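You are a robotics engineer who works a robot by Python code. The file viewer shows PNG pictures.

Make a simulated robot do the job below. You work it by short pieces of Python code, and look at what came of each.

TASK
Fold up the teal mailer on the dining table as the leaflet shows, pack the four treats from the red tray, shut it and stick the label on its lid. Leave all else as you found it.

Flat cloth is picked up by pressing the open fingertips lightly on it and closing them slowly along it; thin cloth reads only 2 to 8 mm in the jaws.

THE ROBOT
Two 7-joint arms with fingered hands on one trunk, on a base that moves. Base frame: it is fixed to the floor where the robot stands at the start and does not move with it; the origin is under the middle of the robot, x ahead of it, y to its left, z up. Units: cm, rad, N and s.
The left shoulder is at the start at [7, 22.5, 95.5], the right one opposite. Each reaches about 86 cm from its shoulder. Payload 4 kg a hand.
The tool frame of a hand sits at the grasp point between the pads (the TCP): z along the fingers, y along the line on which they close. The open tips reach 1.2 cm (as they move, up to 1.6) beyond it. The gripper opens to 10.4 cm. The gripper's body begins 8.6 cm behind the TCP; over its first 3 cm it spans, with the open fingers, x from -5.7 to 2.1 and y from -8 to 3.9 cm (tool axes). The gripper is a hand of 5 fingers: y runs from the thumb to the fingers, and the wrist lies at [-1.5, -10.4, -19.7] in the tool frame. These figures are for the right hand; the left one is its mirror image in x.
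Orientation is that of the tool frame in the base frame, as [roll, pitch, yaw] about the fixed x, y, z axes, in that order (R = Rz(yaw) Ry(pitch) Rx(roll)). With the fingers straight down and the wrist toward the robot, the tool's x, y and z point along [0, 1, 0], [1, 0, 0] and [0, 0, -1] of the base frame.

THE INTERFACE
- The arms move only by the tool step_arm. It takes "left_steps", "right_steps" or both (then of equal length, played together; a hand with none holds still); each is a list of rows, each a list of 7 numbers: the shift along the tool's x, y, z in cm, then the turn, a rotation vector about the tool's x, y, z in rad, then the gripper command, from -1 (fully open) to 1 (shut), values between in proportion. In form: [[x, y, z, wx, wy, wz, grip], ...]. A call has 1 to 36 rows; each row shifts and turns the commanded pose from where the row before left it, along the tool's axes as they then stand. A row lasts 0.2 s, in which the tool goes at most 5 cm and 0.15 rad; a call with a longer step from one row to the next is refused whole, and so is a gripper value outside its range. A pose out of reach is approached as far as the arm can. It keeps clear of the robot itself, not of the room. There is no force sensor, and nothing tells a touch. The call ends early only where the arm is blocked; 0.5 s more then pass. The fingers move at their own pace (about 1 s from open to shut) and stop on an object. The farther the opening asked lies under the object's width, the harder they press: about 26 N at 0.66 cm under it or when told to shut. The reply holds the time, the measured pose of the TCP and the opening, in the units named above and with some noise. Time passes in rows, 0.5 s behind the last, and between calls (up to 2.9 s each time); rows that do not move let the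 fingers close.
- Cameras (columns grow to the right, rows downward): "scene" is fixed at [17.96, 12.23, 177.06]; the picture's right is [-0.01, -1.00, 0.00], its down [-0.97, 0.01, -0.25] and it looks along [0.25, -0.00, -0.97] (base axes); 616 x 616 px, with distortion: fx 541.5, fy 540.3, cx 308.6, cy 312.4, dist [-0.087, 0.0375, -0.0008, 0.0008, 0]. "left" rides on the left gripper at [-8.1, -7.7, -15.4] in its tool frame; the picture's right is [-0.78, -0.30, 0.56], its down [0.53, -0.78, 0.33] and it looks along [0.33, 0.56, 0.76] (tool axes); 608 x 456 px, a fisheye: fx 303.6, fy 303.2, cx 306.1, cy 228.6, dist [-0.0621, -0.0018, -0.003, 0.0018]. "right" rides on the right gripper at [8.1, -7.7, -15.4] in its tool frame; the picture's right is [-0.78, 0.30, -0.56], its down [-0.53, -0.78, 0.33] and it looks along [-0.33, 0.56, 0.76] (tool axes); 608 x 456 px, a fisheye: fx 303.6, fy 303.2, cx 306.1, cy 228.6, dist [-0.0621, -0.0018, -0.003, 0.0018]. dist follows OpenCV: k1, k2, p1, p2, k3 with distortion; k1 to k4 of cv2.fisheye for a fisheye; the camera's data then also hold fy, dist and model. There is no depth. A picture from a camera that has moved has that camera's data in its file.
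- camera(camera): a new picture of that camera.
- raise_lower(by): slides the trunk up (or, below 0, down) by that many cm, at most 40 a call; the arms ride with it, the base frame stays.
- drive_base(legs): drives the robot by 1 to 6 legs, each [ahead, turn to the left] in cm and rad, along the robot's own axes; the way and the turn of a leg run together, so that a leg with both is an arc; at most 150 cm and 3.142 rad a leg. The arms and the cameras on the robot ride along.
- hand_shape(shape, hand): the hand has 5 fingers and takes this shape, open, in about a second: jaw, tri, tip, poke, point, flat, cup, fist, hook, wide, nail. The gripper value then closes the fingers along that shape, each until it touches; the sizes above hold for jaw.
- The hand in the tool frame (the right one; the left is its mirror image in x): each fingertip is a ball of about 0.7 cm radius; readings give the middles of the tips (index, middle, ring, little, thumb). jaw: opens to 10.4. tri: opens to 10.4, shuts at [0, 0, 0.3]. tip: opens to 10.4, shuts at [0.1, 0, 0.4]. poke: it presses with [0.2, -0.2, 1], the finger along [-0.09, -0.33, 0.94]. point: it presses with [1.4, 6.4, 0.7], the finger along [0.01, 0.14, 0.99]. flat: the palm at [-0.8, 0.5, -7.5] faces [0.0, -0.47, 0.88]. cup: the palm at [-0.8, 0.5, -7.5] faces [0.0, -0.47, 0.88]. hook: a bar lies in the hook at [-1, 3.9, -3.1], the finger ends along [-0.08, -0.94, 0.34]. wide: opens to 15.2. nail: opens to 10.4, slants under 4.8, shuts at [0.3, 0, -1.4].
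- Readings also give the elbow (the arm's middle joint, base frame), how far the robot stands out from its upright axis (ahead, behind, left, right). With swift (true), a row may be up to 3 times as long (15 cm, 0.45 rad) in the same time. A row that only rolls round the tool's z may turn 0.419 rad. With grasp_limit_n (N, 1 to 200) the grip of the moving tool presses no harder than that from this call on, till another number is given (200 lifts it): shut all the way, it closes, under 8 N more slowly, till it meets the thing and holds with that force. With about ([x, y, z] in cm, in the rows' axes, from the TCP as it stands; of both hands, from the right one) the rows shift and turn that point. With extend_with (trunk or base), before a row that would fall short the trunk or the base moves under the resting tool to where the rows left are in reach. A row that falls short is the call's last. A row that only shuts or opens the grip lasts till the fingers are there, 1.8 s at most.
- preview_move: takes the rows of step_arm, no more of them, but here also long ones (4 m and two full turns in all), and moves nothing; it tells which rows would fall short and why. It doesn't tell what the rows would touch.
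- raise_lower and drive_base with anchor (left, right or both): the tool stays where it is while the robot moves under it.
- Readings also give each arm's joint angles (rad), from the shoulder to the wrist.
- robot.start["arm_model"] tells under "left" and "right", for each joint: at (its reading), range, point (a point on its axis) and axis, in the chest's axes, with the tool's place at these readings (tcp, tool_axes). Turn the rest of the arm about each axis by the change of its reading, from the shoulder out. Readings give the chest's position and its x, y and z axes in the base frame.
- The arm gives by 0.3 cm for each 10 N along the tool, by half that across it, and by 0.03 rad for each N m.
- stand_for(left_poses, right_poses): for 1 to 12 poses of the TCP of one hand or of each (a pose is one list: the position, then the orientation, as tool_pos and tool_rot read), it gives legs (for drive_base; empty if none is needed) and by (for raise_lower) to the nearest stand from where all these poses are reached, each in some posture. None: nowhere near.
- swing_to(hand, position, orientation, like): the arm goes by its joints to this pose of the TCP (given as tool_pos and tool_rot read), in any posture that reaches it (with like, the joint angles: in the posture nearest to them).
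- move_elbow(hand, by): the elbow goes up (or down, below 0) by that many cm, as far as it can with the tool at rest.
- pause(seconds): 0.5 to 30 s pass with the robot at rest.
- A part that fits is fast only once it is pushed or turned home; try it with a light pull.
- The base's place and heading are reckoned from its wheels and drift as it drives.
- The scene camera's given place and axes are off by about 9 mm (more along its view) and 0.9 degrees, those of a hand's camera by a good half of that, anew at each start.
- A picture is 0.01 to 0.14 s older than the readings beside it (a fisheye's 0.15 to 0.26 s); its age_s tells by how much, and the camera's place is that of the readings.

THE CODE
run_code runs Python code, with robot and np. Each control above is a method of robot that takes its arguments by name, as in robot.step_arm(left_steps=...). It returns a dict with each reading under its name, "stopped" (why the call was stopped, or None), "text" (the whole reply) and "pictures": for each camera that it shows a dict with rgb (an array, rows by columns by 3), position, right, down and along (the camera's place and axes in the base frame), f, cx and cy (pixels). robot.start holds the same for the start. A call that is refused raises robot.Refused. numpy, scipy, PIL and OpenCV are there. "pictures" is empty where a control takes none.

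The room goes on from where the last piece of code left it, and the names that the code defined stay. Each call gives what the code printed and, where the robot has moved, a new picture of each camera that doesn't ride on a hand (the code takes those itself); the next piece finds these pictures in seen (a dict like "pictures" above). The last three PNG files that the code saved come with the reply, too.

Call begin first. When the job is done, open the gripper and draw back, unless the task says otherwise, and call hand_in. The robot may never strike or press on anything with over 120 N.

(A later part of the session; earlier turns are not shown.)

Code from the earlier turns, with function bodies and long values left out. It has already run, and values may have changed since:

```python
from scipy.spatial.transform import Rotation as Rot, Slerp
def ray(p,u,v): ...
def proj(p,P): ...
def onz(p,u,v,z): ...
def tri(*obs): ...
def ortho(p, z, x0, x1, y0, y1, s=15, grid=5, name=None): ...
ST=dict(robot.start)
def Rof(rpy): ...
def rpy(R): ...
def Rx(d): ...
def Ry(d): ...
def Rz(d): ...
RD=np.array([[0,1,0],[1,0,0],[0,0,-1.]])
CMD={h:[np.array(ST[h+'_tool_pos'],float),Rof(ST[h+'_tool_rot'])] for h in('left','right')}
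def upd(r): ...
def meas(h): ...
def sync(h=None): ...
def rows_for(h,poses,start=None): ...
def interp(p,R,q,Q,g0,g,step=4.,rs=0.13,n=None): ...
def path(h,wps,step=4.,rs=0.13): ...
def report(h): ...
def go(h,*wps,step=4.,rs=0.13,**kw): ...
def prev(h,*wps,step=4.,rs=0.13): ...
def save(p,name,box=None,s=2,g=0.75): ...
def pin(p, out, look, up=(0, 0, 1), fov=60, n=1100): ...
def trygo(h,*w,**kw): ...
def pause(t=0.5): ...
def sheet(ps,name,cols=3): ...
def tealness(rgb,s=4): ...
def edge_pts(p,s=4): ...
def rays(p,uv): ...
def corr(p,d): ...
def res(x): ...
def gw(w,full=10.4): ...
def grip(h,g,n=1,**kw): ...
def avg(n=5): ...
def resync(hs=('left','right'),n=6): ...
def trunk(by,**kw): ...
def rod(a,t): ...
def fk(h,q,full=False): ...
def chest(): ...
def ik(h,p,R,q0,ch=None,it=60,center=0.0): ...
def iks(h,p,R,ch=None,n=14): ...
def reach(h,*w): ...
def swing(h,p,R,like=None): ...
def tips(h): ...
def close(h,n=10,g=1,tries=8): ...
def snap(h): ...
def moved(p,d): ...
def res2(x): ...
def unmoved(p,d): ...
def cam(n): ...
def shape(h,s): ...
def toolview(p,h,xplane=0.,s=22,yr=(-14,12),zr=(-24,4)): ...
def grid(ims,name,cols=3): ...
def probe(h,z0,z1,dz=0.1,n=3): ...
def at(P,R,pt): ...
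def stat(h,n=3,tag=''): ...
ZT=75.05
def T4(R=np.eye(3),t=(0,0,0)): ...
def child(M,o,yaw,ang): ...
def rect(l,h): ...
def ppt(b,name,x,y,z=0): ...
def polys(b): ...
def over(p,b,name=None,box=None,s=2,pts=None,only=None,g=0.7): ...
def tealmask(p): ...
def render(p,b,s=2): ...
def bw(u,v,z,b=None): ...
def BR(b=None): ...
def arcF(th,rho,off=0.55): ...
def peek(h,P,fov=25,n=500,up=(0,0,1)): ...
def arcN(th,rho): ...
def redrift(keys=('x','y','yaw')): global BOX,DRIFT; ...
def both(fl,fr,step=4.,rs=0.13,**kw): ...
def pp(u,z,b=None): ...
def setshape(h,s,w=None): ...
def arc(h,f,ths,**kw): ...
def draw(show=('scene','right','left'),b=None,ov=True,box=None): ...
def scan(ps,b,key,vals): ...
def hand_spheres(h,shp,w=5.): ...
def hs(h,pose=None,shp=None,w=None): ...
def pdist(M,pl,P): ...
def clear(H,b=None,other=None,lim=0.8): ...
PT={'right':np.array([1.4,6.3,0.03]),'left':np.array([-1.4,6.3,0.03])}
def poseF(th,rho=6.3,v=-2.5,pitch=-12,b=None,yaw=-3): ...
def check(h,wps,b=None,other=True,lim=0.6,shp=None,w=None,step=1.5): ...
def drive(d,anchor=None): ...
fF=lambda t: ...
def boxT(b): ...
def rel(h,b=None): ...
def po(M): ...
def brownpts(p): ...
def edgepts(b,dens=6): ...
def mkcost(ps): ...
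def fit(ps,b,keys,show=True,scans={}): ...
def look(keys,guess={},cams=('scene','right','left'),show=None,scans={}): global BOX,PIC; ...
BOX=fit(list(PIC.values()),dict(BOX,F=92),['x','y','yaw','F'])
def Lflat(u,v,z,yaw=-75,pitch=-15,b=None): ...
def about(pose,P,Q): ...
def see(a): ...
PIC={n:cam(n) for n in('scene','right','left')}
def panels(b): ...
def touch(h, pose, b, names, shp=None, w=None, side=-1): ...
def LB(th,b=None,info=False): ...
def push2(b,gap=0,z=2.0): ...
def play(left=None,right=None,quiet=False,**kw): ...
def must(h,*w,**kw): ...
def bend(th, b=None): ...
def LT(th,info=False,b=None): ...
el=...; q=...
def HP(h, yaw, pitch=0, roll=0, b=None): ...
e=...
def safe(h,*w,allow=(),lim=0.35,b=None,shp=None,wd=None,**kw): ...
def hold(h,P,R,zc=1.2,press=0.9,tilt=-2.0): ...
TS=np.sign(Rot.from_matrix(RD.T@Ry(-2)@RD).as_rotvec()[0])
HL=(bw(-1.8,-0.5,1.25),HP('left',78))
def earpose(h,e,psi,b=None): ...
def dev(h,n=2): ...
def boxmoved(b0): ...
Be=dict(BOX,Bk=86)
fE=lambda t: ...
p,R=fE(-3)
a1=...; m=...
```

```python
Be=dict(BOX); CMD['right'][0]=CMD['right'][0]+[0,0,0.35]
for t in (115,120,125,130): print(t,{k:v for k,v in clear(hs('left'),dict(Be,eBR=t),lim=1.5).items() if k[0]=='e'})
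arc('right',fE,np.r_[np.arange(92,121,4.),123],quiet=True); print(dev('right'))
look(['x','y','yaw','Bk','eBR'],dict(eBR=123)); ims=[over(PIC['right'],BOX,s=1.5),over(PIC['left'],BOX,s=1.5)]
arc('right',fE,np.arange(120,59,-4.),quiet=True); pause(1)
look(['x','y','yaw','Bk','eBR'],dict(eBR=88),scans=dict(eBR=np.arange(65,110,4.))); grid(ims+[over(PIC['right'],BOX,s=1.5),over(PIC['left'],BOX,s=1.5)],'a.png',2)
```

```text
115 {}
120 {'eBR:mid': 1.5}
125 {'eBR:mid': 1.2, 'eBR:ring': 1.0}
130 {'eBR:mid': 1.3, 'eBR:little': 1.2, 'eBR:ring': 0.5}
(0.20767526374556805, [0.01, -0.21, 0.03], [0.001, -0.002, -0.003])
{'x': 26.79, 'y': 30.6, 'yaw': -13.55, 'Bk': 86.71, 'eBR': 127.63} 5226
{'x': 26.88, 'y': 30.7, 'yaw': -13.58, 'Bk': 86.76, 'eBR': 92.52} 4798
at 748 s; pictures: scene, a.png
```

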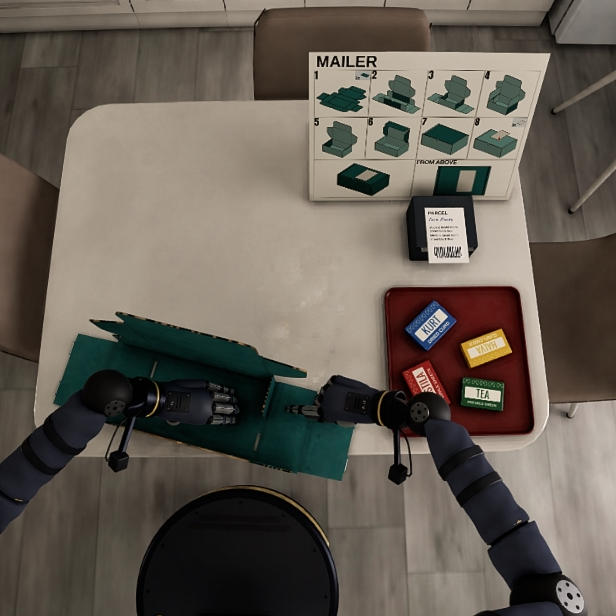

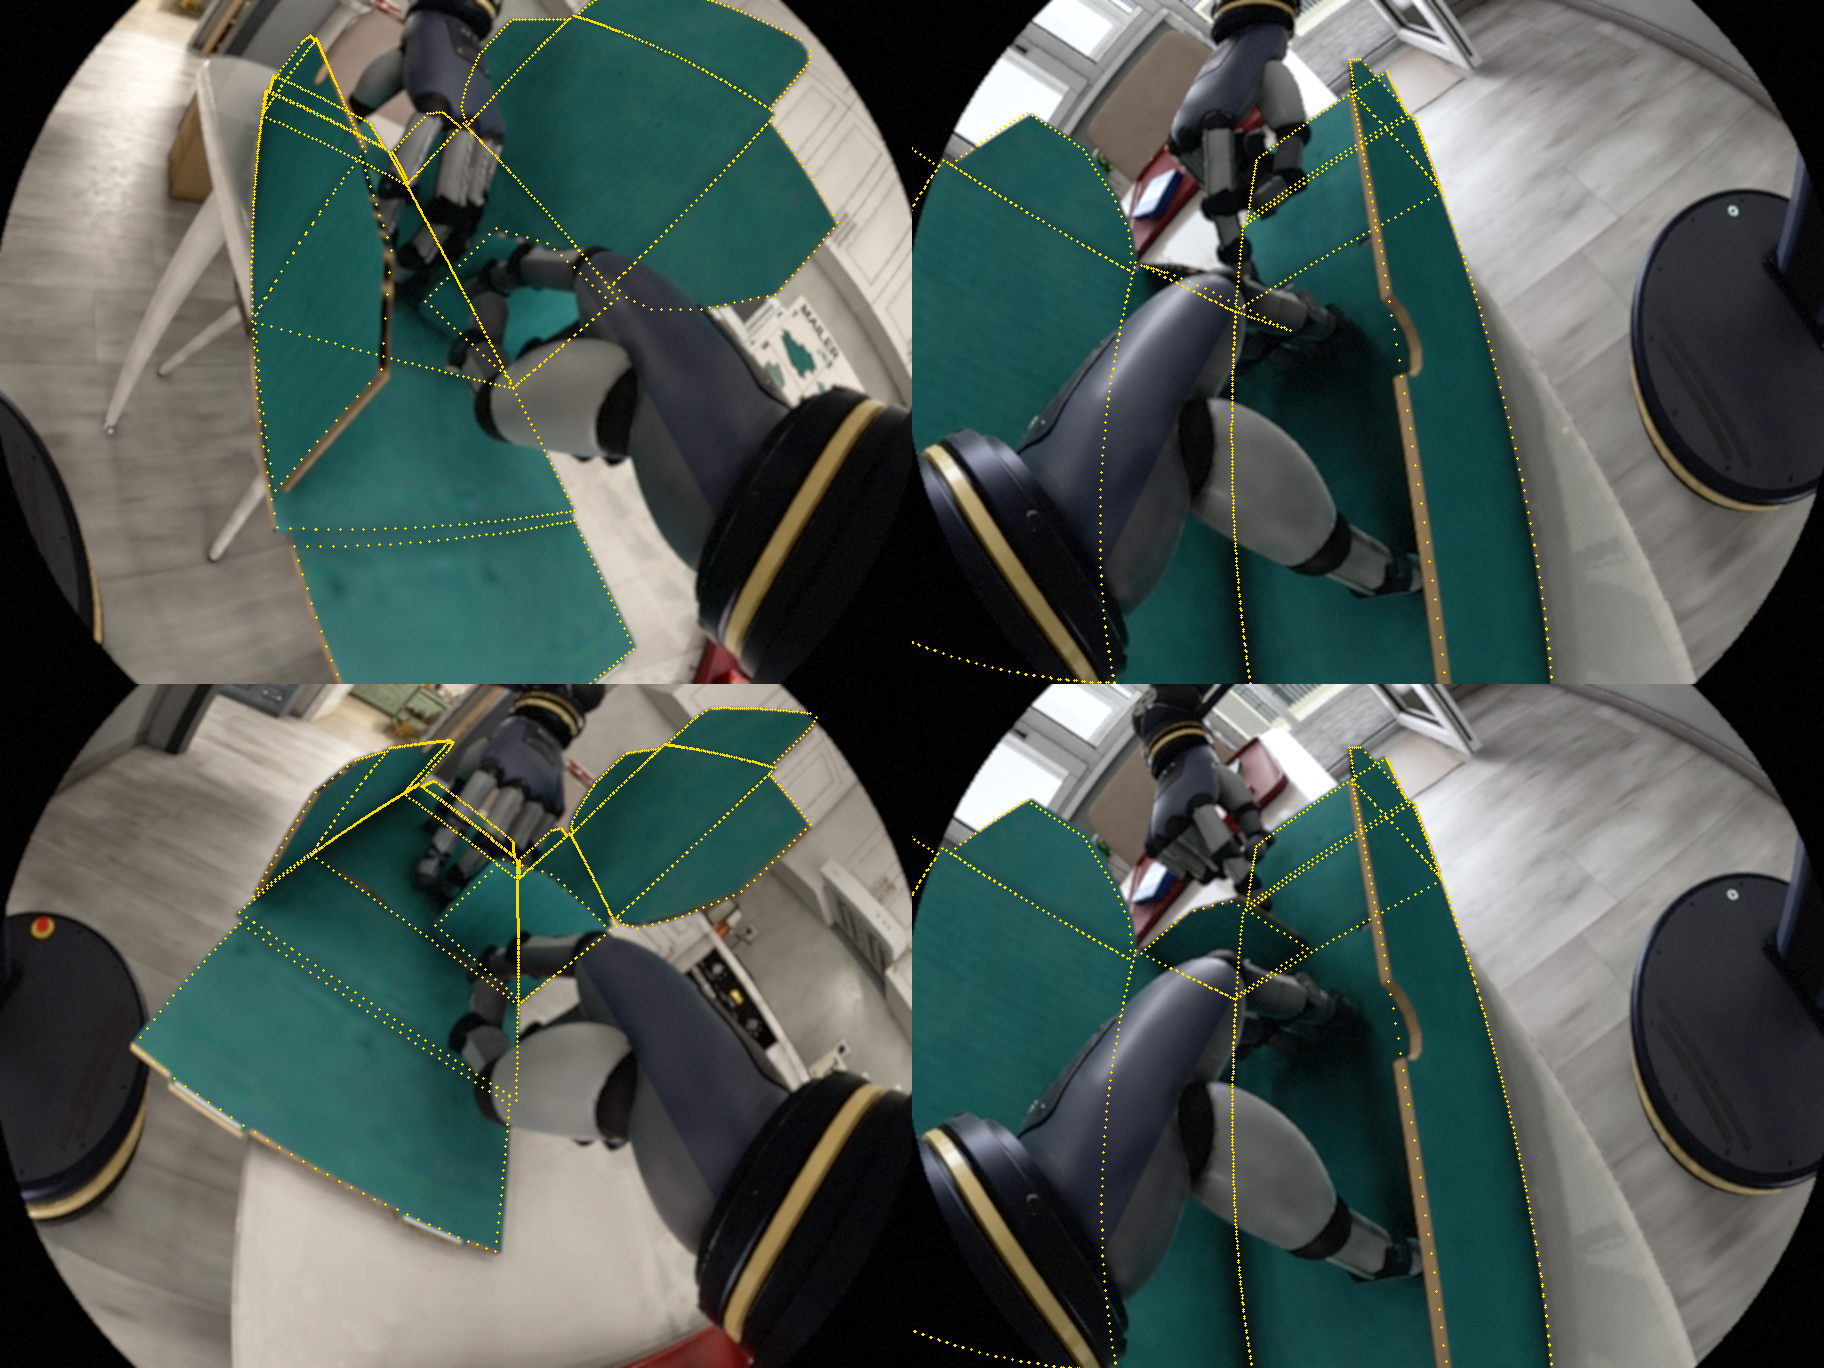

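```python
Be=dict(BOX); fE=lambda t: earpose('right','eFR',t,Be)[0]
for psi in (-10,0,30,60,90,110,120):
    ps,b=earpose('right','eFR',psi,Be); b['eFR']=max(psi,0); print(psi,clear(hs('right',ps),b,hs('left'),lim=1.0),{k:v for k,v in clear(hs('left'),dict(b,eFR=psi+4),lim=1.5).items() if k[0]=='e'})
p,R=fE(-12); pc=CMD['right'][0]; wr=[(pc+BR()@np.array([-1,-6,2]),None),(p+BR()@np.array([-1,-5,3]),R),(p,R)]
print(check('right',wr),reach('right',*wr,*[fE(t) for t in (0,30,60,90,120)]))
```

```text
-10 {} {}
0 {'eFR:index': 0.0, 'sR:index': 1.0} {}
30 {'eFR:index': 0.0, 'sR:index': 0.9} {}
60 {'eFR:index': 0.0} {}
90 {'eFR:index': 0.1} {}
110 {'eFR:index': 0.0, 'HAND index-index': 2.5} {'eFR:index': 1.4}
120 {'eFR:index': 0.0, 'HAND index-index': 1.6} {'eFR:index': 0.4}
{} (True, 'every row is in reach')
at 750 s; pictures: scene
```

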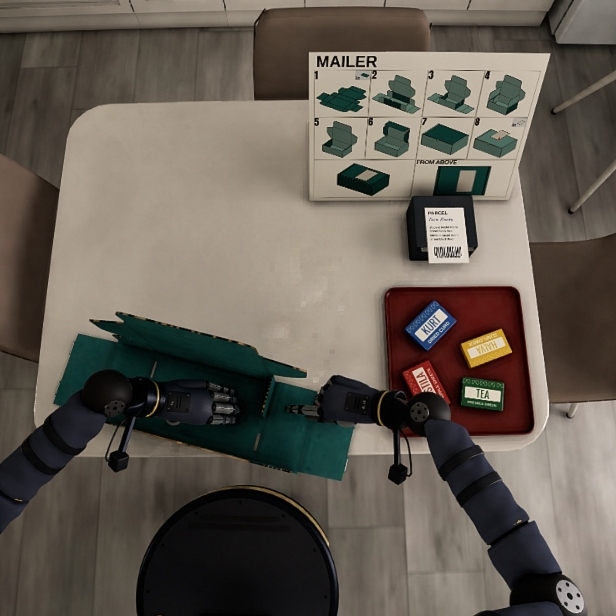

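```python
def boxmoved(b0,extra=('Bk',)):
    b=fit([cam('scene')],b0,['x','y','yaw']+list(extra),show=False); return b,(round(b['x']-b0['x'],2),round(b['y']-b0['y'],2),round(b['yaw']-b0['yaw'],2))
def turn_ear(h,e,start,end):
    f=lambda t: earpose(h,e,t,Be)[0]
    for a0,a1 in ((start,22),(26,50),(55,90)):
        arc(h,f,np.arange(a0,a1+1,4.),quiet=True); d=dev(h); b,m=boxmoved(dict(Be,**{e:a1})); print(a1,d,m)
        if d[0]>0.6 or abs(m[2])>2 or abs(m[0])>0.8: look(['x','y','yaw','Bk','F',e],{e:a1},scans={e:np.arange(0,100,5.)},show=('right','left')); raise RuntimeError('ear')
    arc(h,f,np.r_[np.arange(94,end,4.),end],quiet=True); print(dev(h))
    look(['x','y','yaw','Bk',e],{e:end+3}); ims=[over(PIC['right'],BOX,s=1.5),over(PIC['left'],BOX,s=1.5)]
    arc(h,f,np.arange(end-3,59,-4.),quiet=True); pause(1)
    look(['x','y','yaw','Bk','F',e],{e:88},scans={e:np.arange(65,110,4.)}); grid(ims+[over(PIC['right'],BOX,s=1.5),over(PIC['left'],BOX,s=1.5)],'a.png',2)
safe('right',*wr,step=2.5)
turn_ear('right','eFR',-10,119)
```

```text
right pos [ 9.   11.5  75.13] err [-0.04 -0.16  0.07] rerr [-0.002, 0.006, -0.002] w 0.02 q [-0.44  1.15 -0.75  2.35  2.6   0.56 -1.97] elb [-15.83 -22.78 104.13]
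22 (0.27618102970316466, [0.0, -0.26, 0.09], [-0.002, 0.0, -0.005]) (0.21, 0.0, -0.2)
50 (0.25301208074331033, [-0.08, -0.24, -0.02], [-0.003, -0.001, -0.0]) (0.1, 0.04, -0.08)
90 (0.2834500788918013, [0.12, -0.24, 0.09], [-0.002, 0.002, -0.001]) (-0.01, -0.01, 0.05)
(0.11115781214715992, [0.06, -0.07, 0.05], [0.003, -0.001, -0.003])
{'x': 26.85, 'y': 30.69, 'yaw': -13.49, 'Bk': 86.67, 'eFR': 125.48} 5896
{'x': 26.86, 'y': 30.69, 'yaw': -13.47, 'Bk': 86.67, 'F': 84.52, 'eFR': 101.71} 5180
at 781 s; pictures: scene, a.png
```

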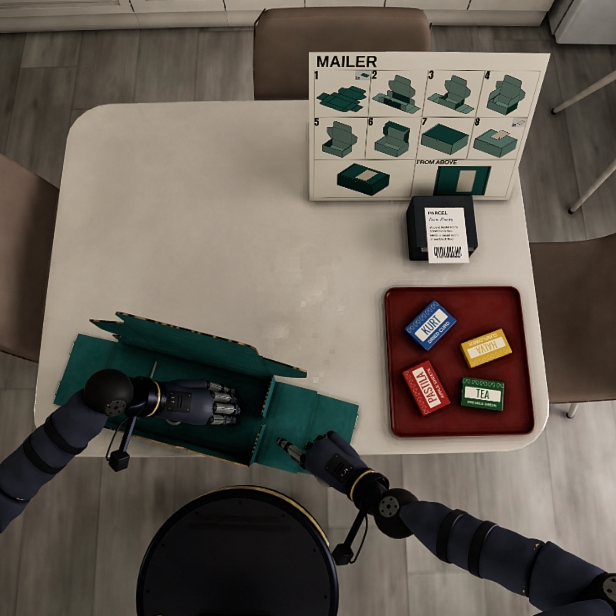

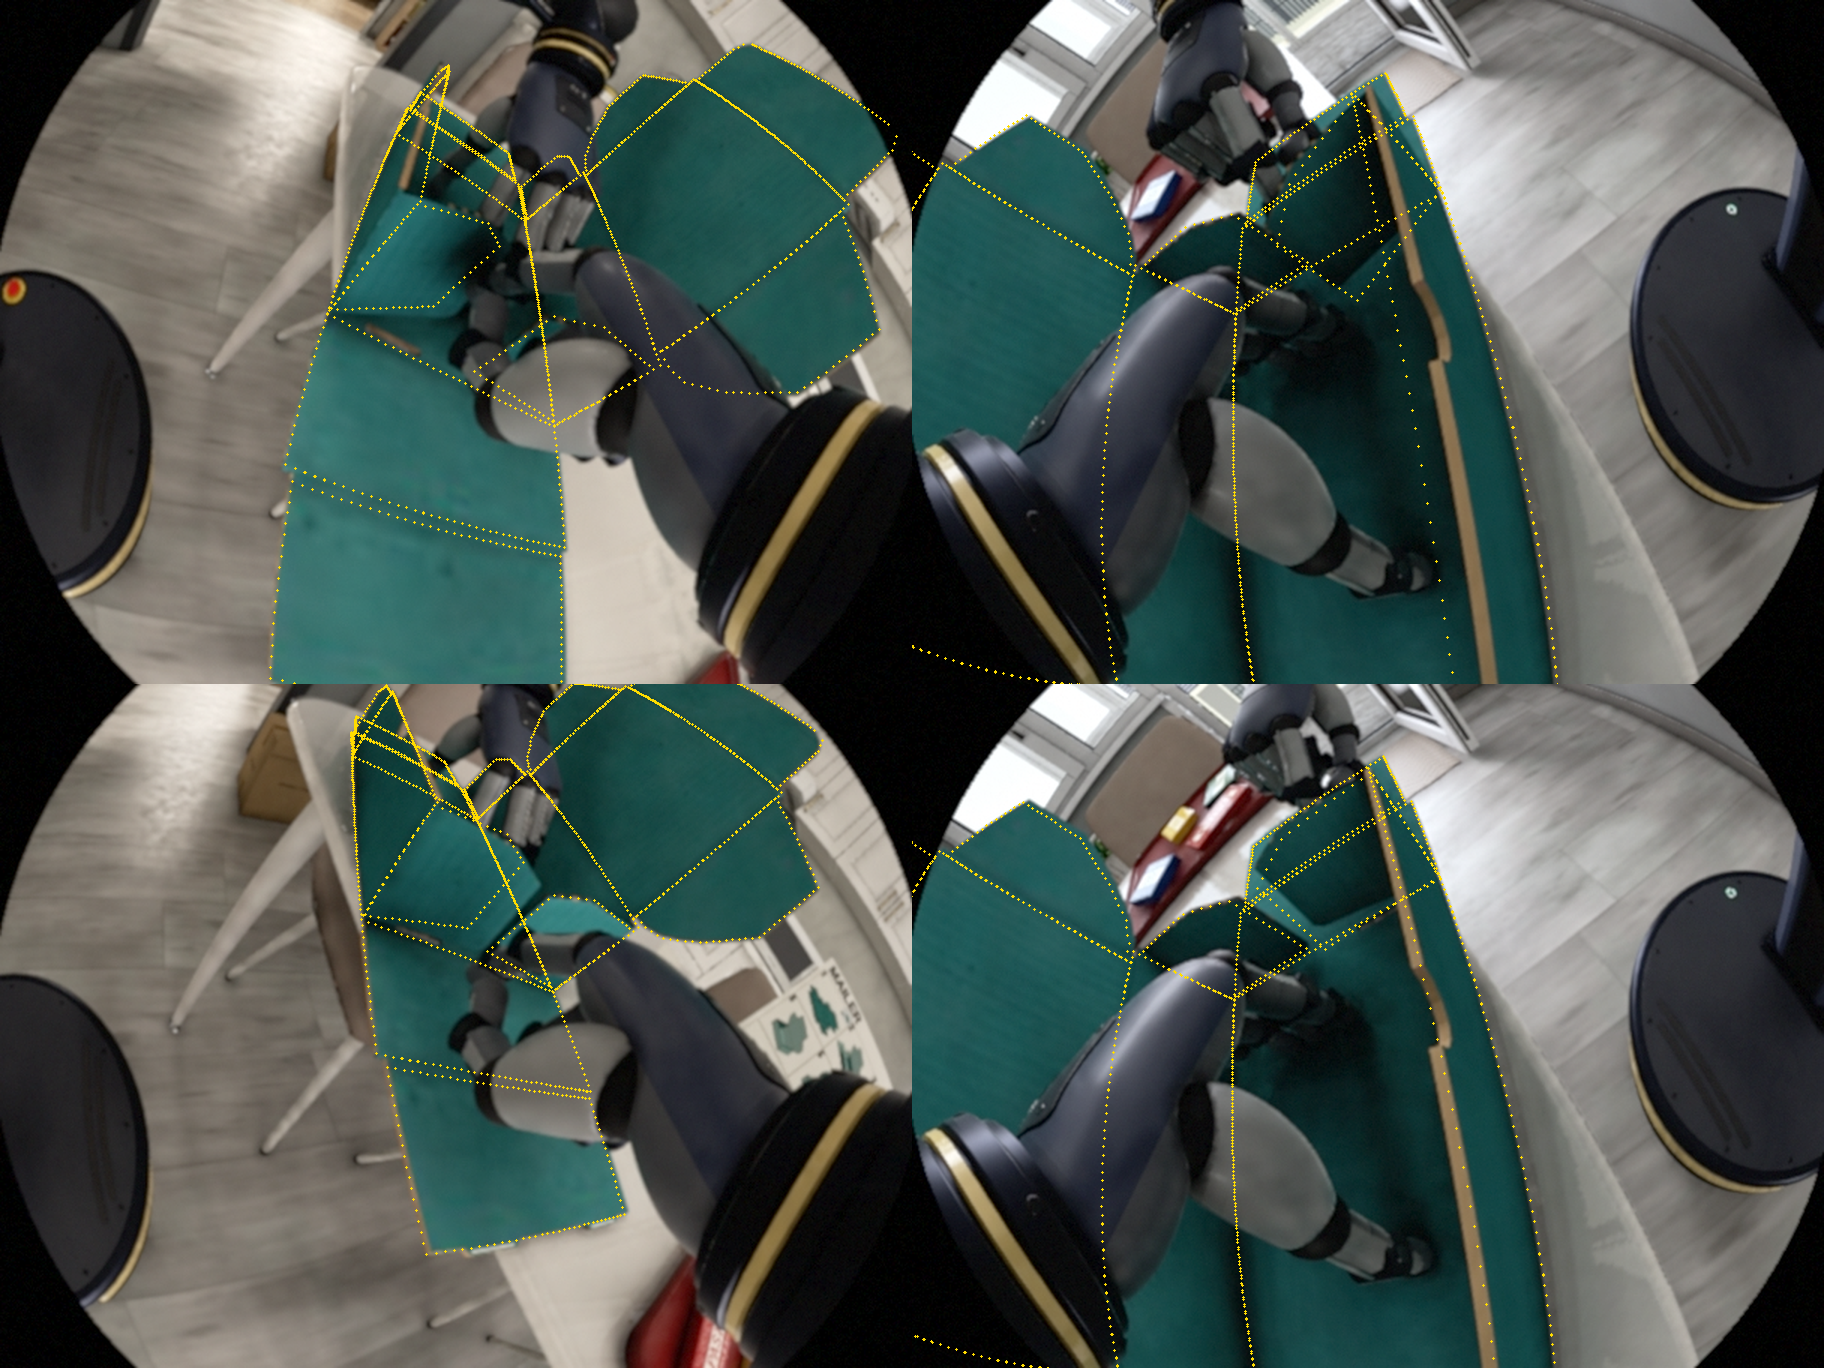

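```python
BOX['eFR']=89
safe('right',(CMD['right'][0]+BR()@np.array([-1,-5,4]),None),([20,0,88],Rz(45)@RD),step=3)
go('left',(CMD['left'][0]+[0,0,3],None),step=1,quiet=True)
safe('left',(CMD['left'][0]+BR()@np.array([-0.5,2,8]),None),([25,56,88],Rz(-50)@RD),step=3)
setshape('left','point')
q,e,m,el=ik('right',[24,2,92],Rz(45)@RD,[0.6,0.7,-0.8,2.2,0.9,-1.3,0.3]); print(q,e,m,el)
if ST['right_joint angles'][5]>0: swing('right',[24,2,92],Rz(45)@RD,q)
setshape('right','jaw')
look(['x','y','yaw','Bk','F','eFR','eBR'],show=('scene','right','left'))
```

```text
Traceback (most recent call last):
  File "code90", line 3, in <module>
    safe('right',(CMD['right'][0]+BR()@np.array([-1,-5,4]),None),([20,0,88],Rz(45)@RD),step=3)
    ~~~~^^^^^^^^^^^^^^^^^^^^^^^^^^^^^^^^^^^^^^^^^^^^^^^^^^^^^^^^^^^^^^^^^^^^^^^^^^^^^^^^^^^^^^
  File "code82", line 5, in safe
    return must(h,*w,**kw)
  File "code71", line 21, in must
    if not ok: raise RuntimeError(t)
               ^^^^^^^^^^^^^^^^^^^^^
RuntimeError: right hand would fall short: row 3, 4, 5 (row 3: joint 3, 5 at its end (1 is at the shoulder); short by 2.5 cm and 0.07 rad; another posture of the arm reaches the last pose; with extend_with the robot looks for a place from which the rows are in reach)
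at 783 s; pictures: scene
```

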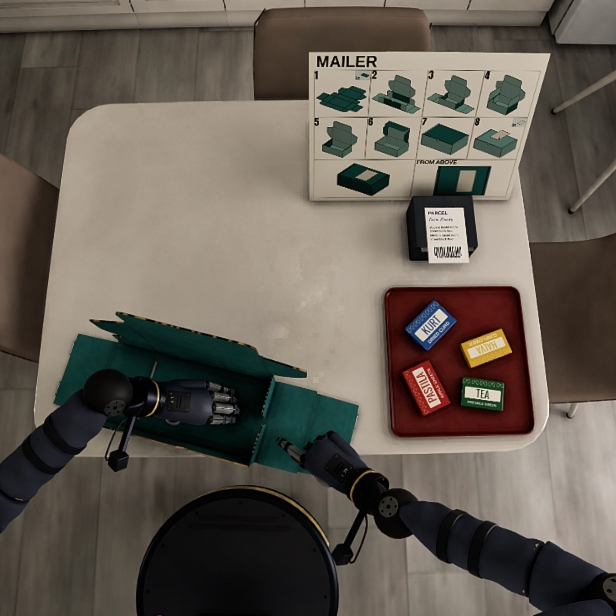

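```python
import inspect
PIC={n:cam(n) for n in ('scene','right','left')}
over(PIC['scene'],None,'a.png',(0,0,616,616),2)
draw(('scene','right','left'))
over(PIC['scene'],None,'d.png',(0,0,616,616),2)
```

```text
at 785 s; pictures: b.png, c.png, d.png
```

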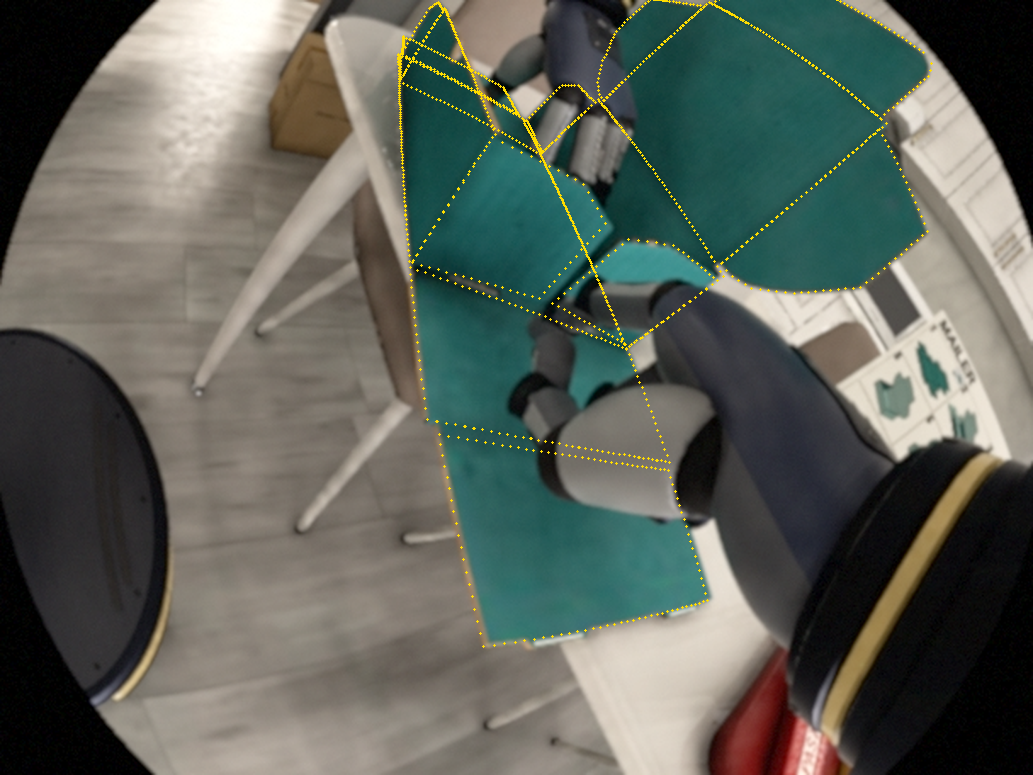

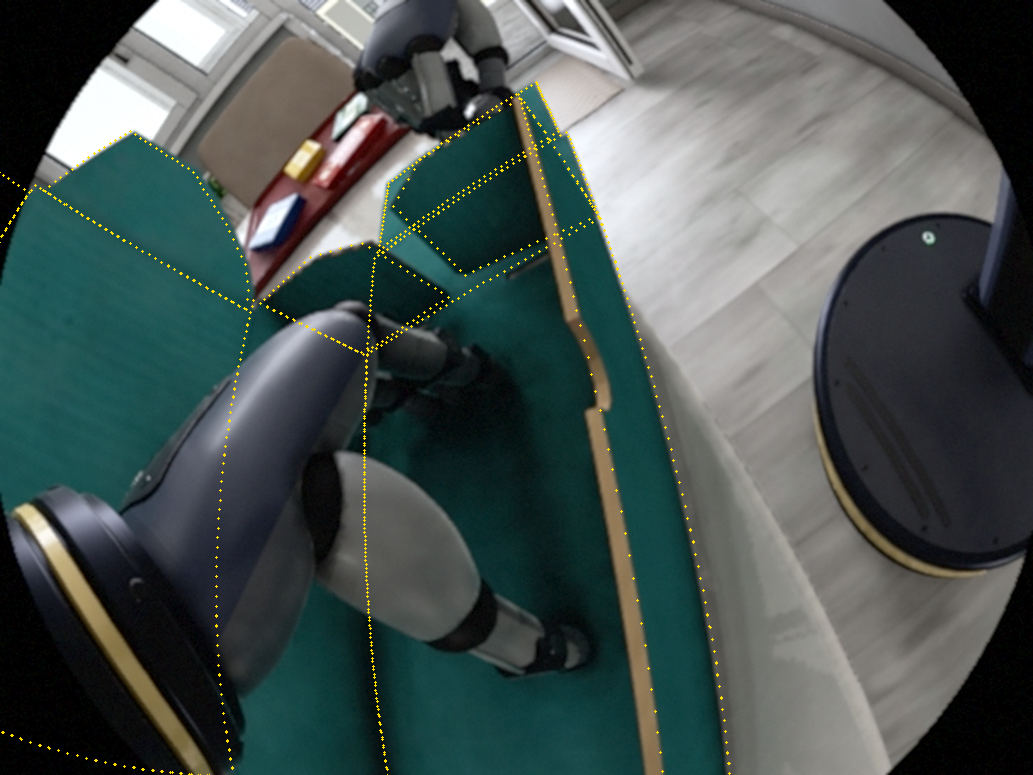

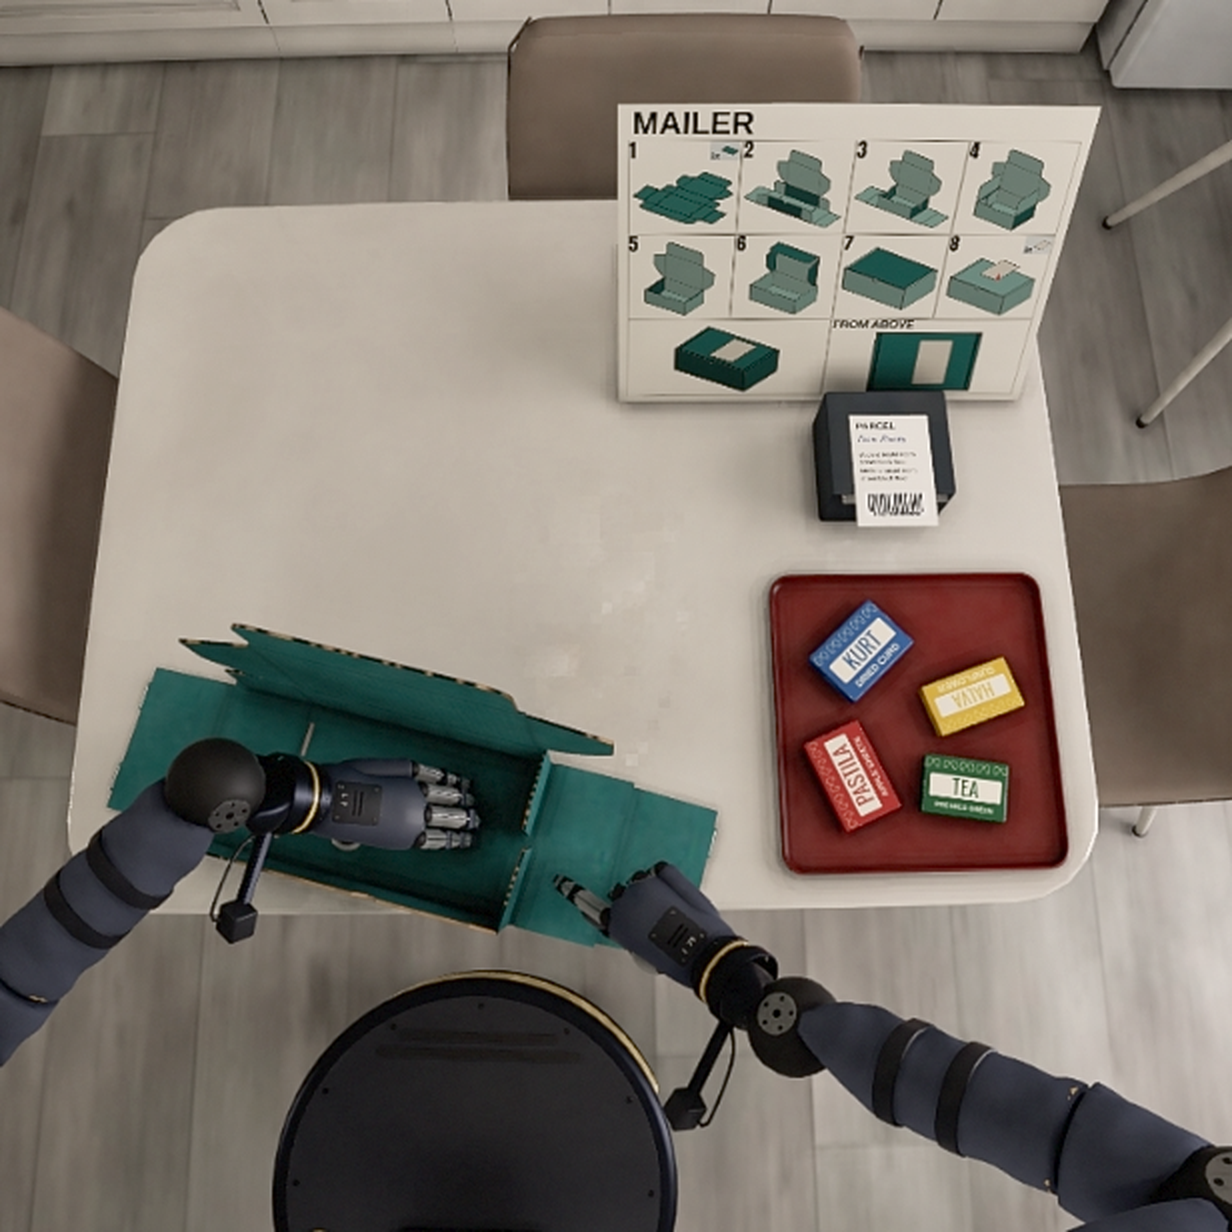

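```python
p,R=CMD['right']
for d in ([0,-2,6],[0,-4,12],[0,0,14],[3,-4,14],[5,-3,16],[0,2,14]):
    print(d,reach('right',(p+d,None)),check('right',[(p+d,None)]))
seed=[0.6,0.7,-0.8,2.2,0.9,-1.3,0.3]
for P,yaw in (([22,0,95],45),([25,0,98],30),([24,-2,95],20)):
    q,e,m,el=ik('right',P,Rz(yaw)@RD,seed,center=0.5); print(P,yaw,q,e,m,el)
```

```text
[0, -2, 6] (True, 'every row is in reach') {}
[0, -4, 12] (False, 'right hand would fall short: row 3, 4 (row 3: joint 3, 5 at its end (1 is at the shoulder); short by 2.1 cm and 0.0 rad; another posture of the arm reaches the last pose; with extend_with the robot looks for a place from which the rows are in reach)') {}
[0, 0, 14] (False, 'right hand would fall short: row 3, 4 (row 3: joint 3, 5 at its end (1 is at the shoulder); short by 2.4 cm and 0.0 rad; another posture of the arm reaches the last pose; with extend_with the robot looks for a place from which the rows are in reach)') {}
[3, -4, 14] (False, 'right hand would fall short: row 3, 4 (row 3: joint 3, 5 at its end (1 is at the shoulder); short by 3.3 cm and 0.0 rad; another posture of the arm reaches the last pose; with extend_with the robot looks for a place from which the rows are in reach)') {}
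[5, -3, 16] (False, 'right hand would fall short: row 3, 4, 5 (row 3: joint 3, 5 at its end (1 is at the shoulder); short by 1.9 cm and 0.0 rad; another posture of the arm reaches the last pose; with extend_with the robot looks for a place from which the rows are in reach)') {}
[0, 2, 14] (False, 'right hand would fall short: row 3, 4 (row 3: joint 3, 5 at its end (1 is at the shoulder); short by 2.0 cm and 0.0 rad; another posture of the arm reaches the last pose; with extend_with the robot looks for a place from which the rows are in reach)') {}
[22, 0, 95] 45 [ 0.31  1.6  -0.46  2.27  1.57 -0.8  -0.13] 2.4598208930869634e-14 0.2396802606560784 [ -9.31 -26.44 118.89]
[25, 0, 98] 30 [ 0.5   1.46 -0.48  2.28  1.36 -1.03  0.26] 4.020217889213583e-14 0.2328435542659455 [ -7.25 -26.14 115.2 ]
[24, -2, 95] 20 [ 0.25  1.59 -0.4   2.33  1.17 -0.87  0.53] 5.156654576386744e-14 0.1846869632081991 [ -9.2  -26.43 118.68]
at 789 s; pictures: scene
```

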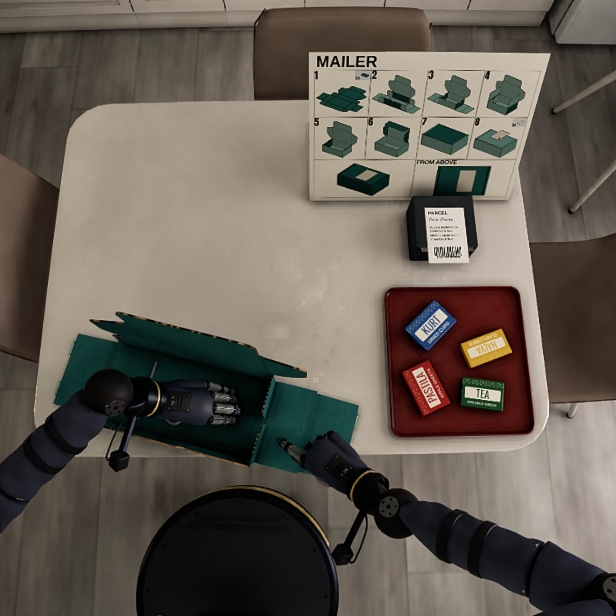

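```python
p,R=CMD['right']; must('right',(p+[0,-2,6],None))
p,R=CMD['left']
print(check('left',[(p+[0,0,1.5],None),(p+[0,0,12],None)]), reach('left',(p+[0,0,12],None)))
go('left',(p+[0,0,1.5],None),step=0.5,quiet=True)
safe('left',(p+[0,0,12],None),allow=('base','table'))
trunk(15)
report('right'); report('left')
```

```text
right pos [17.9   8.6  81.71] err [ 0.16 -0.18 -0.11] rerr [0.002, -0.0, 0.004] w 9.6 q [ 1.59  1.36 -2.44  2.27  2.82  0.17 -1.76] elb [ -2.45 -25.52 117.17]
{'base:thumb': 0.4} (True, 'every row is in reach')
left pos [24.77 30.9  87.26] err [-0.15  0.18 -0.09] rerr [0.003, -0.002, -0.002] w 10.31 q [ 0.61  0.43 -0.74  1.93  1.19 -1.46 -0.59] elb [ 8.7  63.93 94.53]
left bias [-0.22  0.02 14.88]
right bias [ 0.35 -0.26 14.89]
chest [-17.37, 29.18, 133.44]
right pos [18.09  8.52 96.71] err [0. 0. 0.] rerr [0.0, -0.0, 0.0] w 9.6 q [ 1.58  1.36 -2.44  2.26  2.84  0.17 -1.77] elb [ -2.98 -25.44 132.15]
left pos [ 24.69  30.75 102.27] err [-0.01  0.01  0.04] rerr [-0.0, -0.0, 0.0] w 10.31 q [ 0.61  0.43 -0.74  1.93  1.19 -1.47 -0.59] elb [  8.5   63.97 109.04]
at 799 s; pictures: scene
```

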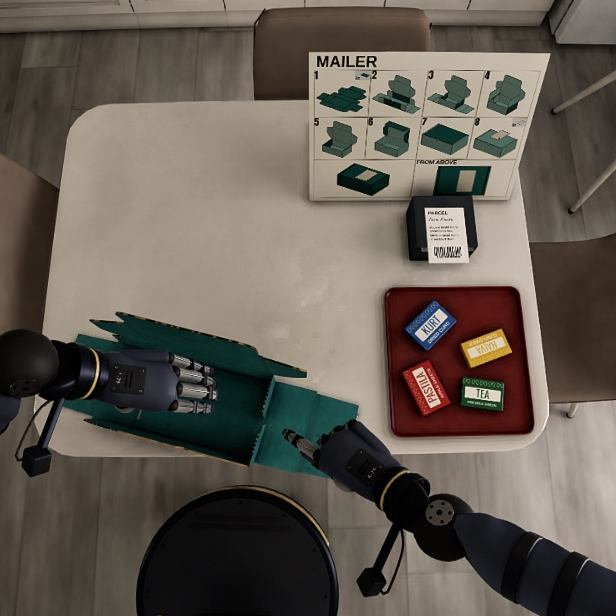

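```python
def simswing(h,q1,n=9):
    q0=np.array(ST[h+'_joint angles']); c,C=chest()
    for t in np.linspace(0,1,n):
        p,T=fk(h,q0+(q1-q0)*t); p=C@p+c; T=C@T; H=hs(h,(p,T))
        print('%.2f'%t,p,'minz %.1f'%(H[0][:,2]-H[1]).min(),'maxy %.1f'%H[0][:,1].max(),'maxx %.1f'%H[0][:,0].max(),clear(H,None,hs('left' if h=='right' else 'right'),6))
P=[20,-8,102]; Rt=Rz(25)@RD
q,e,m,el=ik('right',P,Rt,seed,center=0.5); print(q,e,m,el); simswing('right',q)
```

```text
[ 0.15  1.82 -0.78  2.22  1.1  -0.3   0.4 ] 1.31436688748096e-12 0.2905537189969718 [-10.52 -25.7  140.5 ]
0.00 [18.12  8.6  96.71] minz 97.7 maxy 14.2 maxx 21.8 {}
0.12 [18.57  9.12 98.12] minz 99.6 maxy 14.4 maxx 22.2 {}
0.25 [18.71  8.48 99.18] minz 100.9 maxy 13.5 maxx 22.4 {}
0.38 [18.61  6.89 99.83] minz 101.6 maxy 11.7 maxx 22.3 {}
0.50 [ 18.37   4.53 100.13] minz 101.6 maxy 9.2 maxx 22.3 {}
0.62 [ 18.16   1.61 100.26] minz 101.3 maxy 6.2 maxx 22.4 {}
0.75 [ 18.2   -1.68 100.48] minz 100.9 maxy 2.8 maxx 22.7 {}
0.88 [ 18.73  -5.02 101.01] minz 100.8 maxy -0.8 maxx 23.6 {}
1.00 [ 20.  -8. 102.] minz 101.3 maxy -3.7 maxx 25.1 {}
at 799 s; pictures: none, as the robot has not moved
```

```python
swing('right',P,Rt,like=q)
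pause(0.5); resync(('right',),4)
look(['x','y','yaw','Bk','F'],show=('scene','right','left'))
print(BOX)
```

```text
right pos [ 20.03  -7.91 102.01] err [0.03 0.09 0.01] rerr [0.001, 0.003, 0.001] w 9.6 q [ 0.16  1.81 -0.78  2.22  1.1  -0.31  0.39] elb [-10.58 -25.91 140.13]
right bias [0.02 0.09 0.  ]
{'x': 26.97, 'y': 30.7, 'yaw': -13.71, 'Bk': 87.0, 'F': 85.2} 4455
{'x': 26.97, 'y': 30.7, 'yaw': -13.71, 'F': 85.2, 'Bk': 87.0, 'lid': 3.61, 'tuck': 0, 'dL': 5.82, 'dR': 0, 'eFL': 0, 'eFR': 89, 'eBL': 0, 'eBR': 92.52, 'sL': 0, 'sR': 0, 'iL': 0, 'iR': 0, 'tip': 0}
at 806 s; pictures: scene, a.png, b.png, c.png
```

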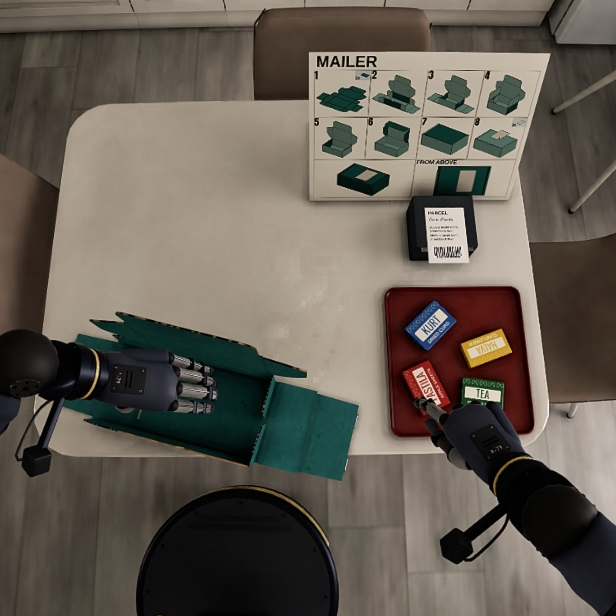

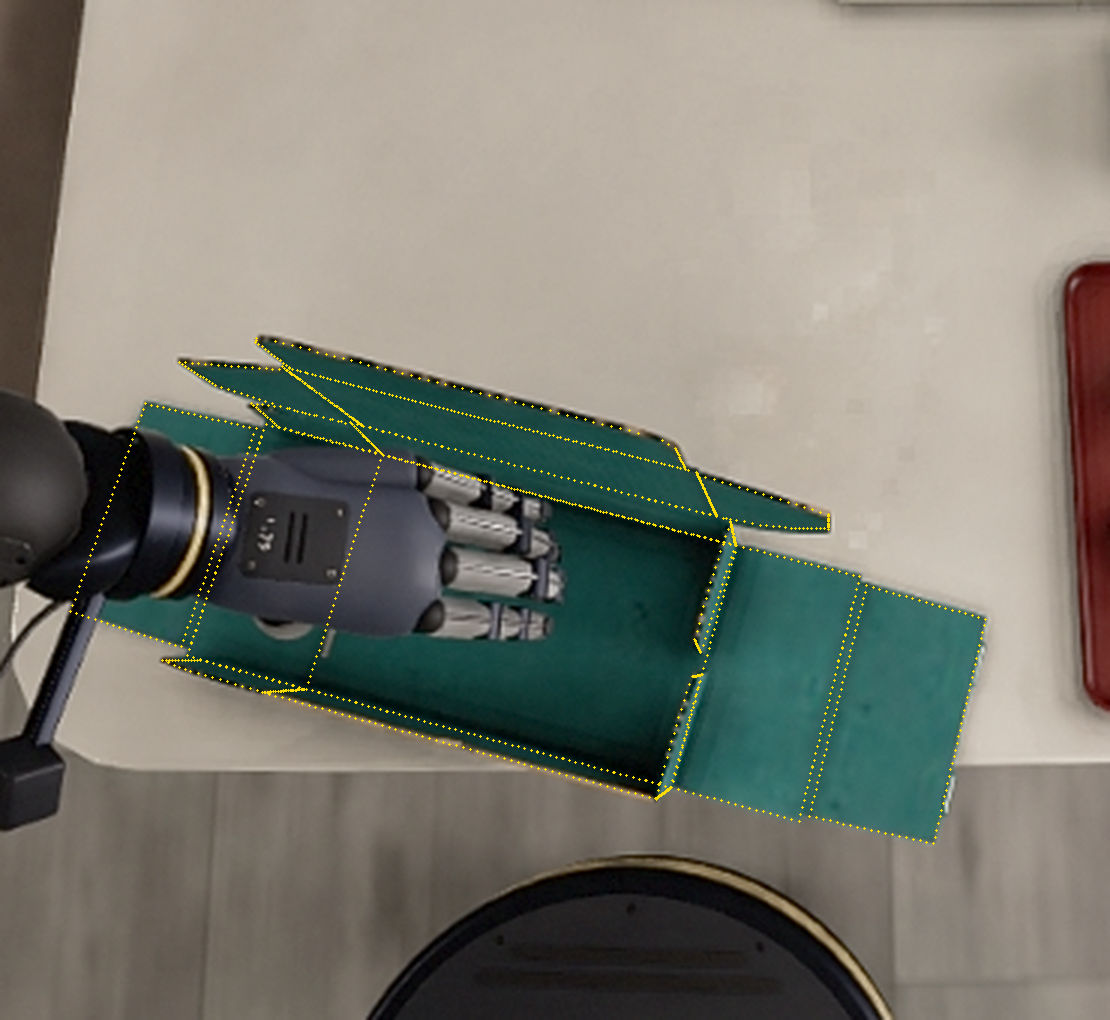

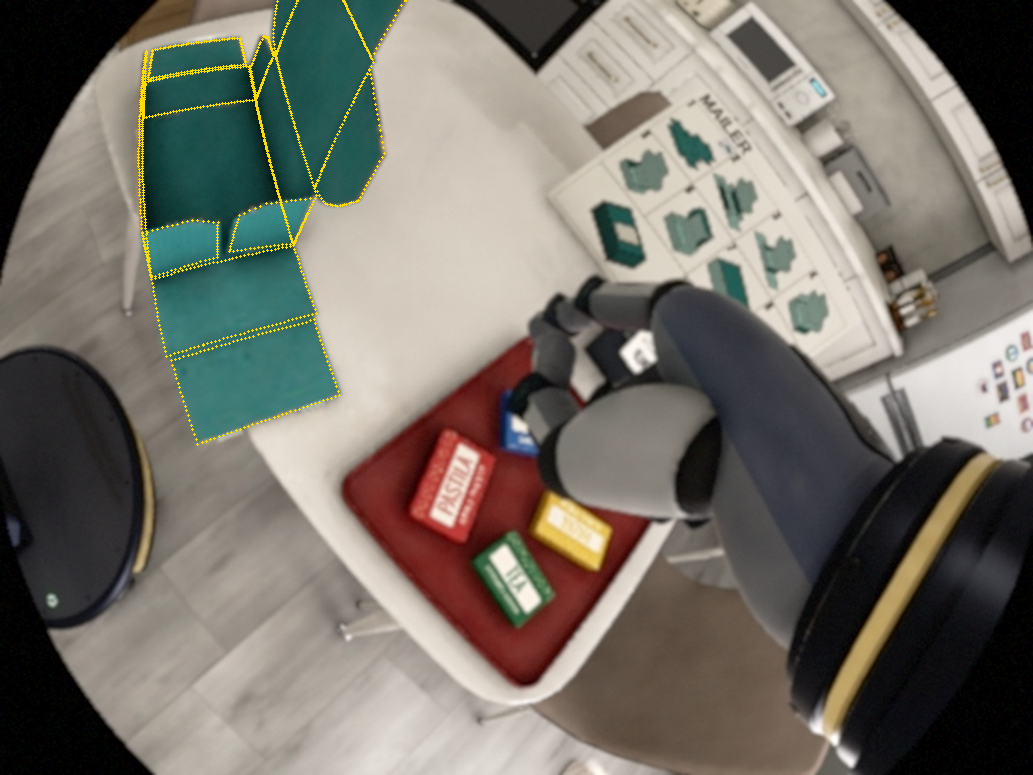

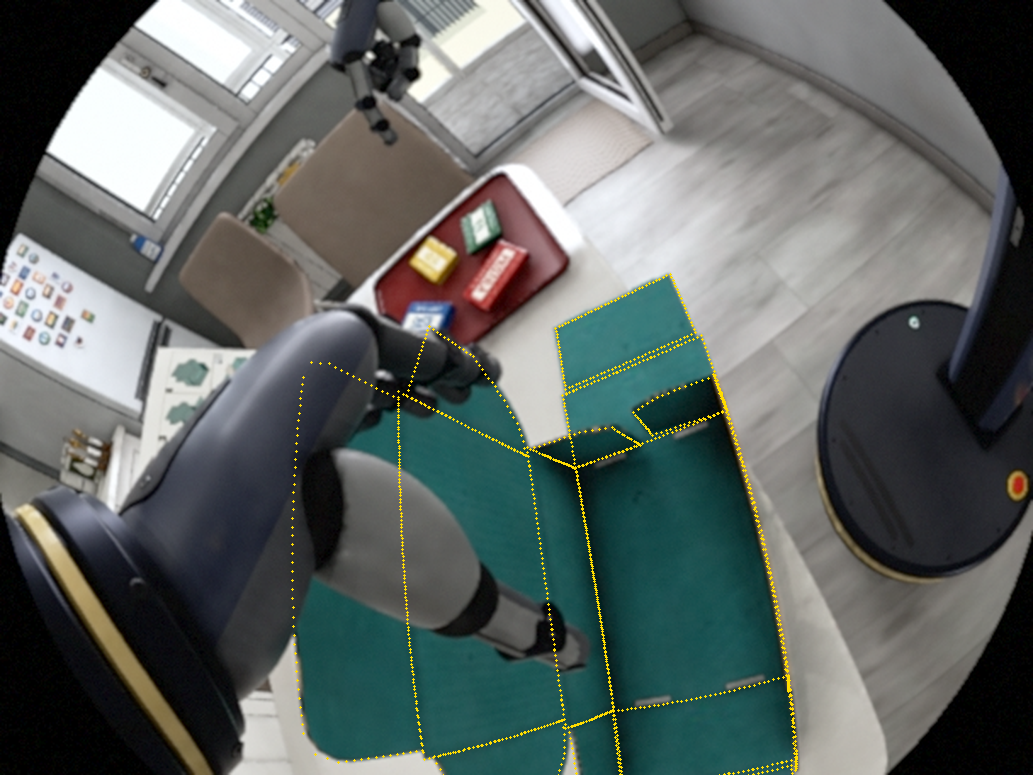

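```python
def track(h,poses,ch=None,q0=None,center=0.5):
    q=np.array(q0 if q0 is not None else ST[h+'_joint angles']); out=[]
    for ps in poses:
        q,e,m,el=ik(h,ps[0],ps[1],q,ch,center=center,it=40); out.append((q,e,m,el))
    return out
c0,C0=chest()
for dz in (0,-5,-10,-15,-20):
    ch=(c0+[0,0,dz],C0)
    r=track('right',[(bw(-1.8,0.5,z),HP('right',78)) for z in (25,12,0.5)],ch)
    s='dz %d hold e%.2f m%.2f |'%(dz,max(x[1] for x in r),min(x[2] for x in r))
    for e in ('eBL','eFL'):
        r=track('left',[earpose('left',e,a)[0] for a in (-12,20,50,90,120)],ch)
        s+=' %s e%.2f m%.2f q6 %s|'%(e,max(x[1] for x in r),min(x[2] for x in r),np.round([x[0][5] for x in r],1))
    print(s)
Hr=hs('right',(bw(-1.8,0.5,1.2),HP('right',78)),'jaw',10.4)
print(clear(Hr))
for e in ('eBL','eFL'):
    for a in (-12,0,20,50,90,120):
        ps,b=earpose('left',e,a); print(e,a,ps[0],clear(hs('left',ps,'point'),b,Hr,0.6))
```

```text
dz 0 hold e0.00 m0.53 | eBL e14.66 m0.00 q6 [-1.6 -1.6 -1.6 -1.4 -1.2]| eFL e0.00 m0.72 q6 [-0.9 -1.1 -1.2 -1.3 -1.3]|
dz -5 hold e0.00 m0.48 | eBL e190.71 m0.00 q6 [-1.7 -1.7 -1.6 -2.  -2. ]| eFL e0.00 m0.73 q6 [-0.8 -1.1 -1.2 -1.3 -1.3]|
dz -10 hold e0.00 m0.44 | eBL e184.05 m0.00 q6 [-1.7 -1.7 -1.7 -1.9 -2. ]| eFL e0.00 m0.73 q6 [-0.8 -1.  -1.1 -1.3 -1.3]|
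dz -15 hold e0.00 m0.44 | eBL e7.21 m0.25 q6 [-1.8 -1.7 -1.7 -1.4 -1.2]| eFL e0.00 m0.60 q6 [-0.8 -1.  -1.1 -1.3 -1.3]|
dz -20 hold e0.00 m0.46 | eBL e177.13 m0.00 q6 [-1.8 -1.8 -1.7 -2.  -2. ]| eFL e0.00 m0.47 q6 [-0.9 -1.1 -1.2 -1.3 -1.3]|
{'base:mid': -0.0, 'base:index': -0.0, 'base:thumb': 0.0, 'base:ring': 0.4, 'table:index': 0.1}
eBL -12 [44.6  50.03 74.94] {'eBL:index': 0.1}
eBL 0 [43.41 50.66 74.94] {'eBL:index': 0.1}
eBL 20 [41.23 51.16 74.94] {'eBL:index': 0.1}
eBL 50 [37.86 50.65 75.04] {'eBL:index': 0.1}
eBL 90 [33.61 48.18 75.92] {'eBL:index': 0.0}
eBL 120 [31.75 45.22 76.14] {'eBL:index': 0.1, 'HAND index-ring': 1.8}
eFL -12 [19.54 55.87 75.06] {'eFL:index': 0.1}
eFL 0 [21.1  55.97 75.1 ] {'eFL:index': 0.2}
eFL 20 [23.61 55.51 75.17] {'eFL:index': 0.2}
eFL 50 [26.79 53.58 75.44] {'eFL:index': 0.1}
eFL 90 [29.21 49.5  76.95] {'eFL:index': 0.1}
eFL 120 [28.9  46.41 77.77] {'eFL:index': 0.1, 'HAND index-index': 1.4}
at 806 s; pictures: none, as the robot has not moved
```

```python
def pull2(b,gap=0,z=0.68,yawh=30,v=23.5):
    out=[]
    for h,s in(('left',1),('right',-1)):
        R=Rz(-yawh*s)@RD; out.append([(at(bw(7.65+gap,v*s,z,b),R,PT[h]),R)])
    return out
B1=dict(BOX,x=22.3,y=30.4,yaw=0)
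l0=pull2(BOX,1.2,20)[0]; r0=pull2(B1,0,20)[1]
p,R=CMD['left']
safe('left',(p+[-2,16,2],None),(l0[0][0]+[0,0,8],l0[0][1]))
setshape('left','point')
safe('right',(r0[0][0]+[0,0,8],r0[0][1]))
trunk(-10)
print(check('left',pull2(BOX,1.2,3)[0]),check('right',pull2(B1,0,3)[1]),reach('left',*pull2(BOX,1.2,0.68)[0],*pull2(B1)[0]),reach('right',*pull2(B1)[1]))
```

```text
left pos [ 36.51  55.83 102.96] err [ 0.13  0.03 -0.12] rerr [0.0, 0.004, 0.008] w 10.31 q [ 0.43  0.81 -0.34  1.87  0.96 -1.28 -0.02] elb [  1.21  74.79 113.08]
left point 0.01 [[-1.49, 6.74, -0.18], [0.85, -0.76, -5.44], [2.47, -0.95, -5.86], [3.66, -1.02, -6.24], [-1.92, 3.42, -2.85]] None
left 9.61 [[-1.4, 6.29, 0.05], [0.99, -0.7, -5.65], [2.46, -0.84, -6.28], [3.67, -1.01, -6.63], [-1.71, 3.04, -2.69]]
right pos [ 25.46   2.52 103.17] err [ 0.27 -0.02  0.09] rerr [0.002, 0.002, -0.002] w 9.6 q [ 0.33  1.28 -0.59  2.24  1.   -0.94  0.34] elb [ -5.97 -24.64 123.97]
left bias [  0.01   0.1  -10.05]
right bias [ 0.08  0.01 -9.94]
chest [-17.5, 29.14, 123.49]
{} {} (True, 'every row is in reach') (True, 'every row is in reach')
at 817 s; pictures: scene
```

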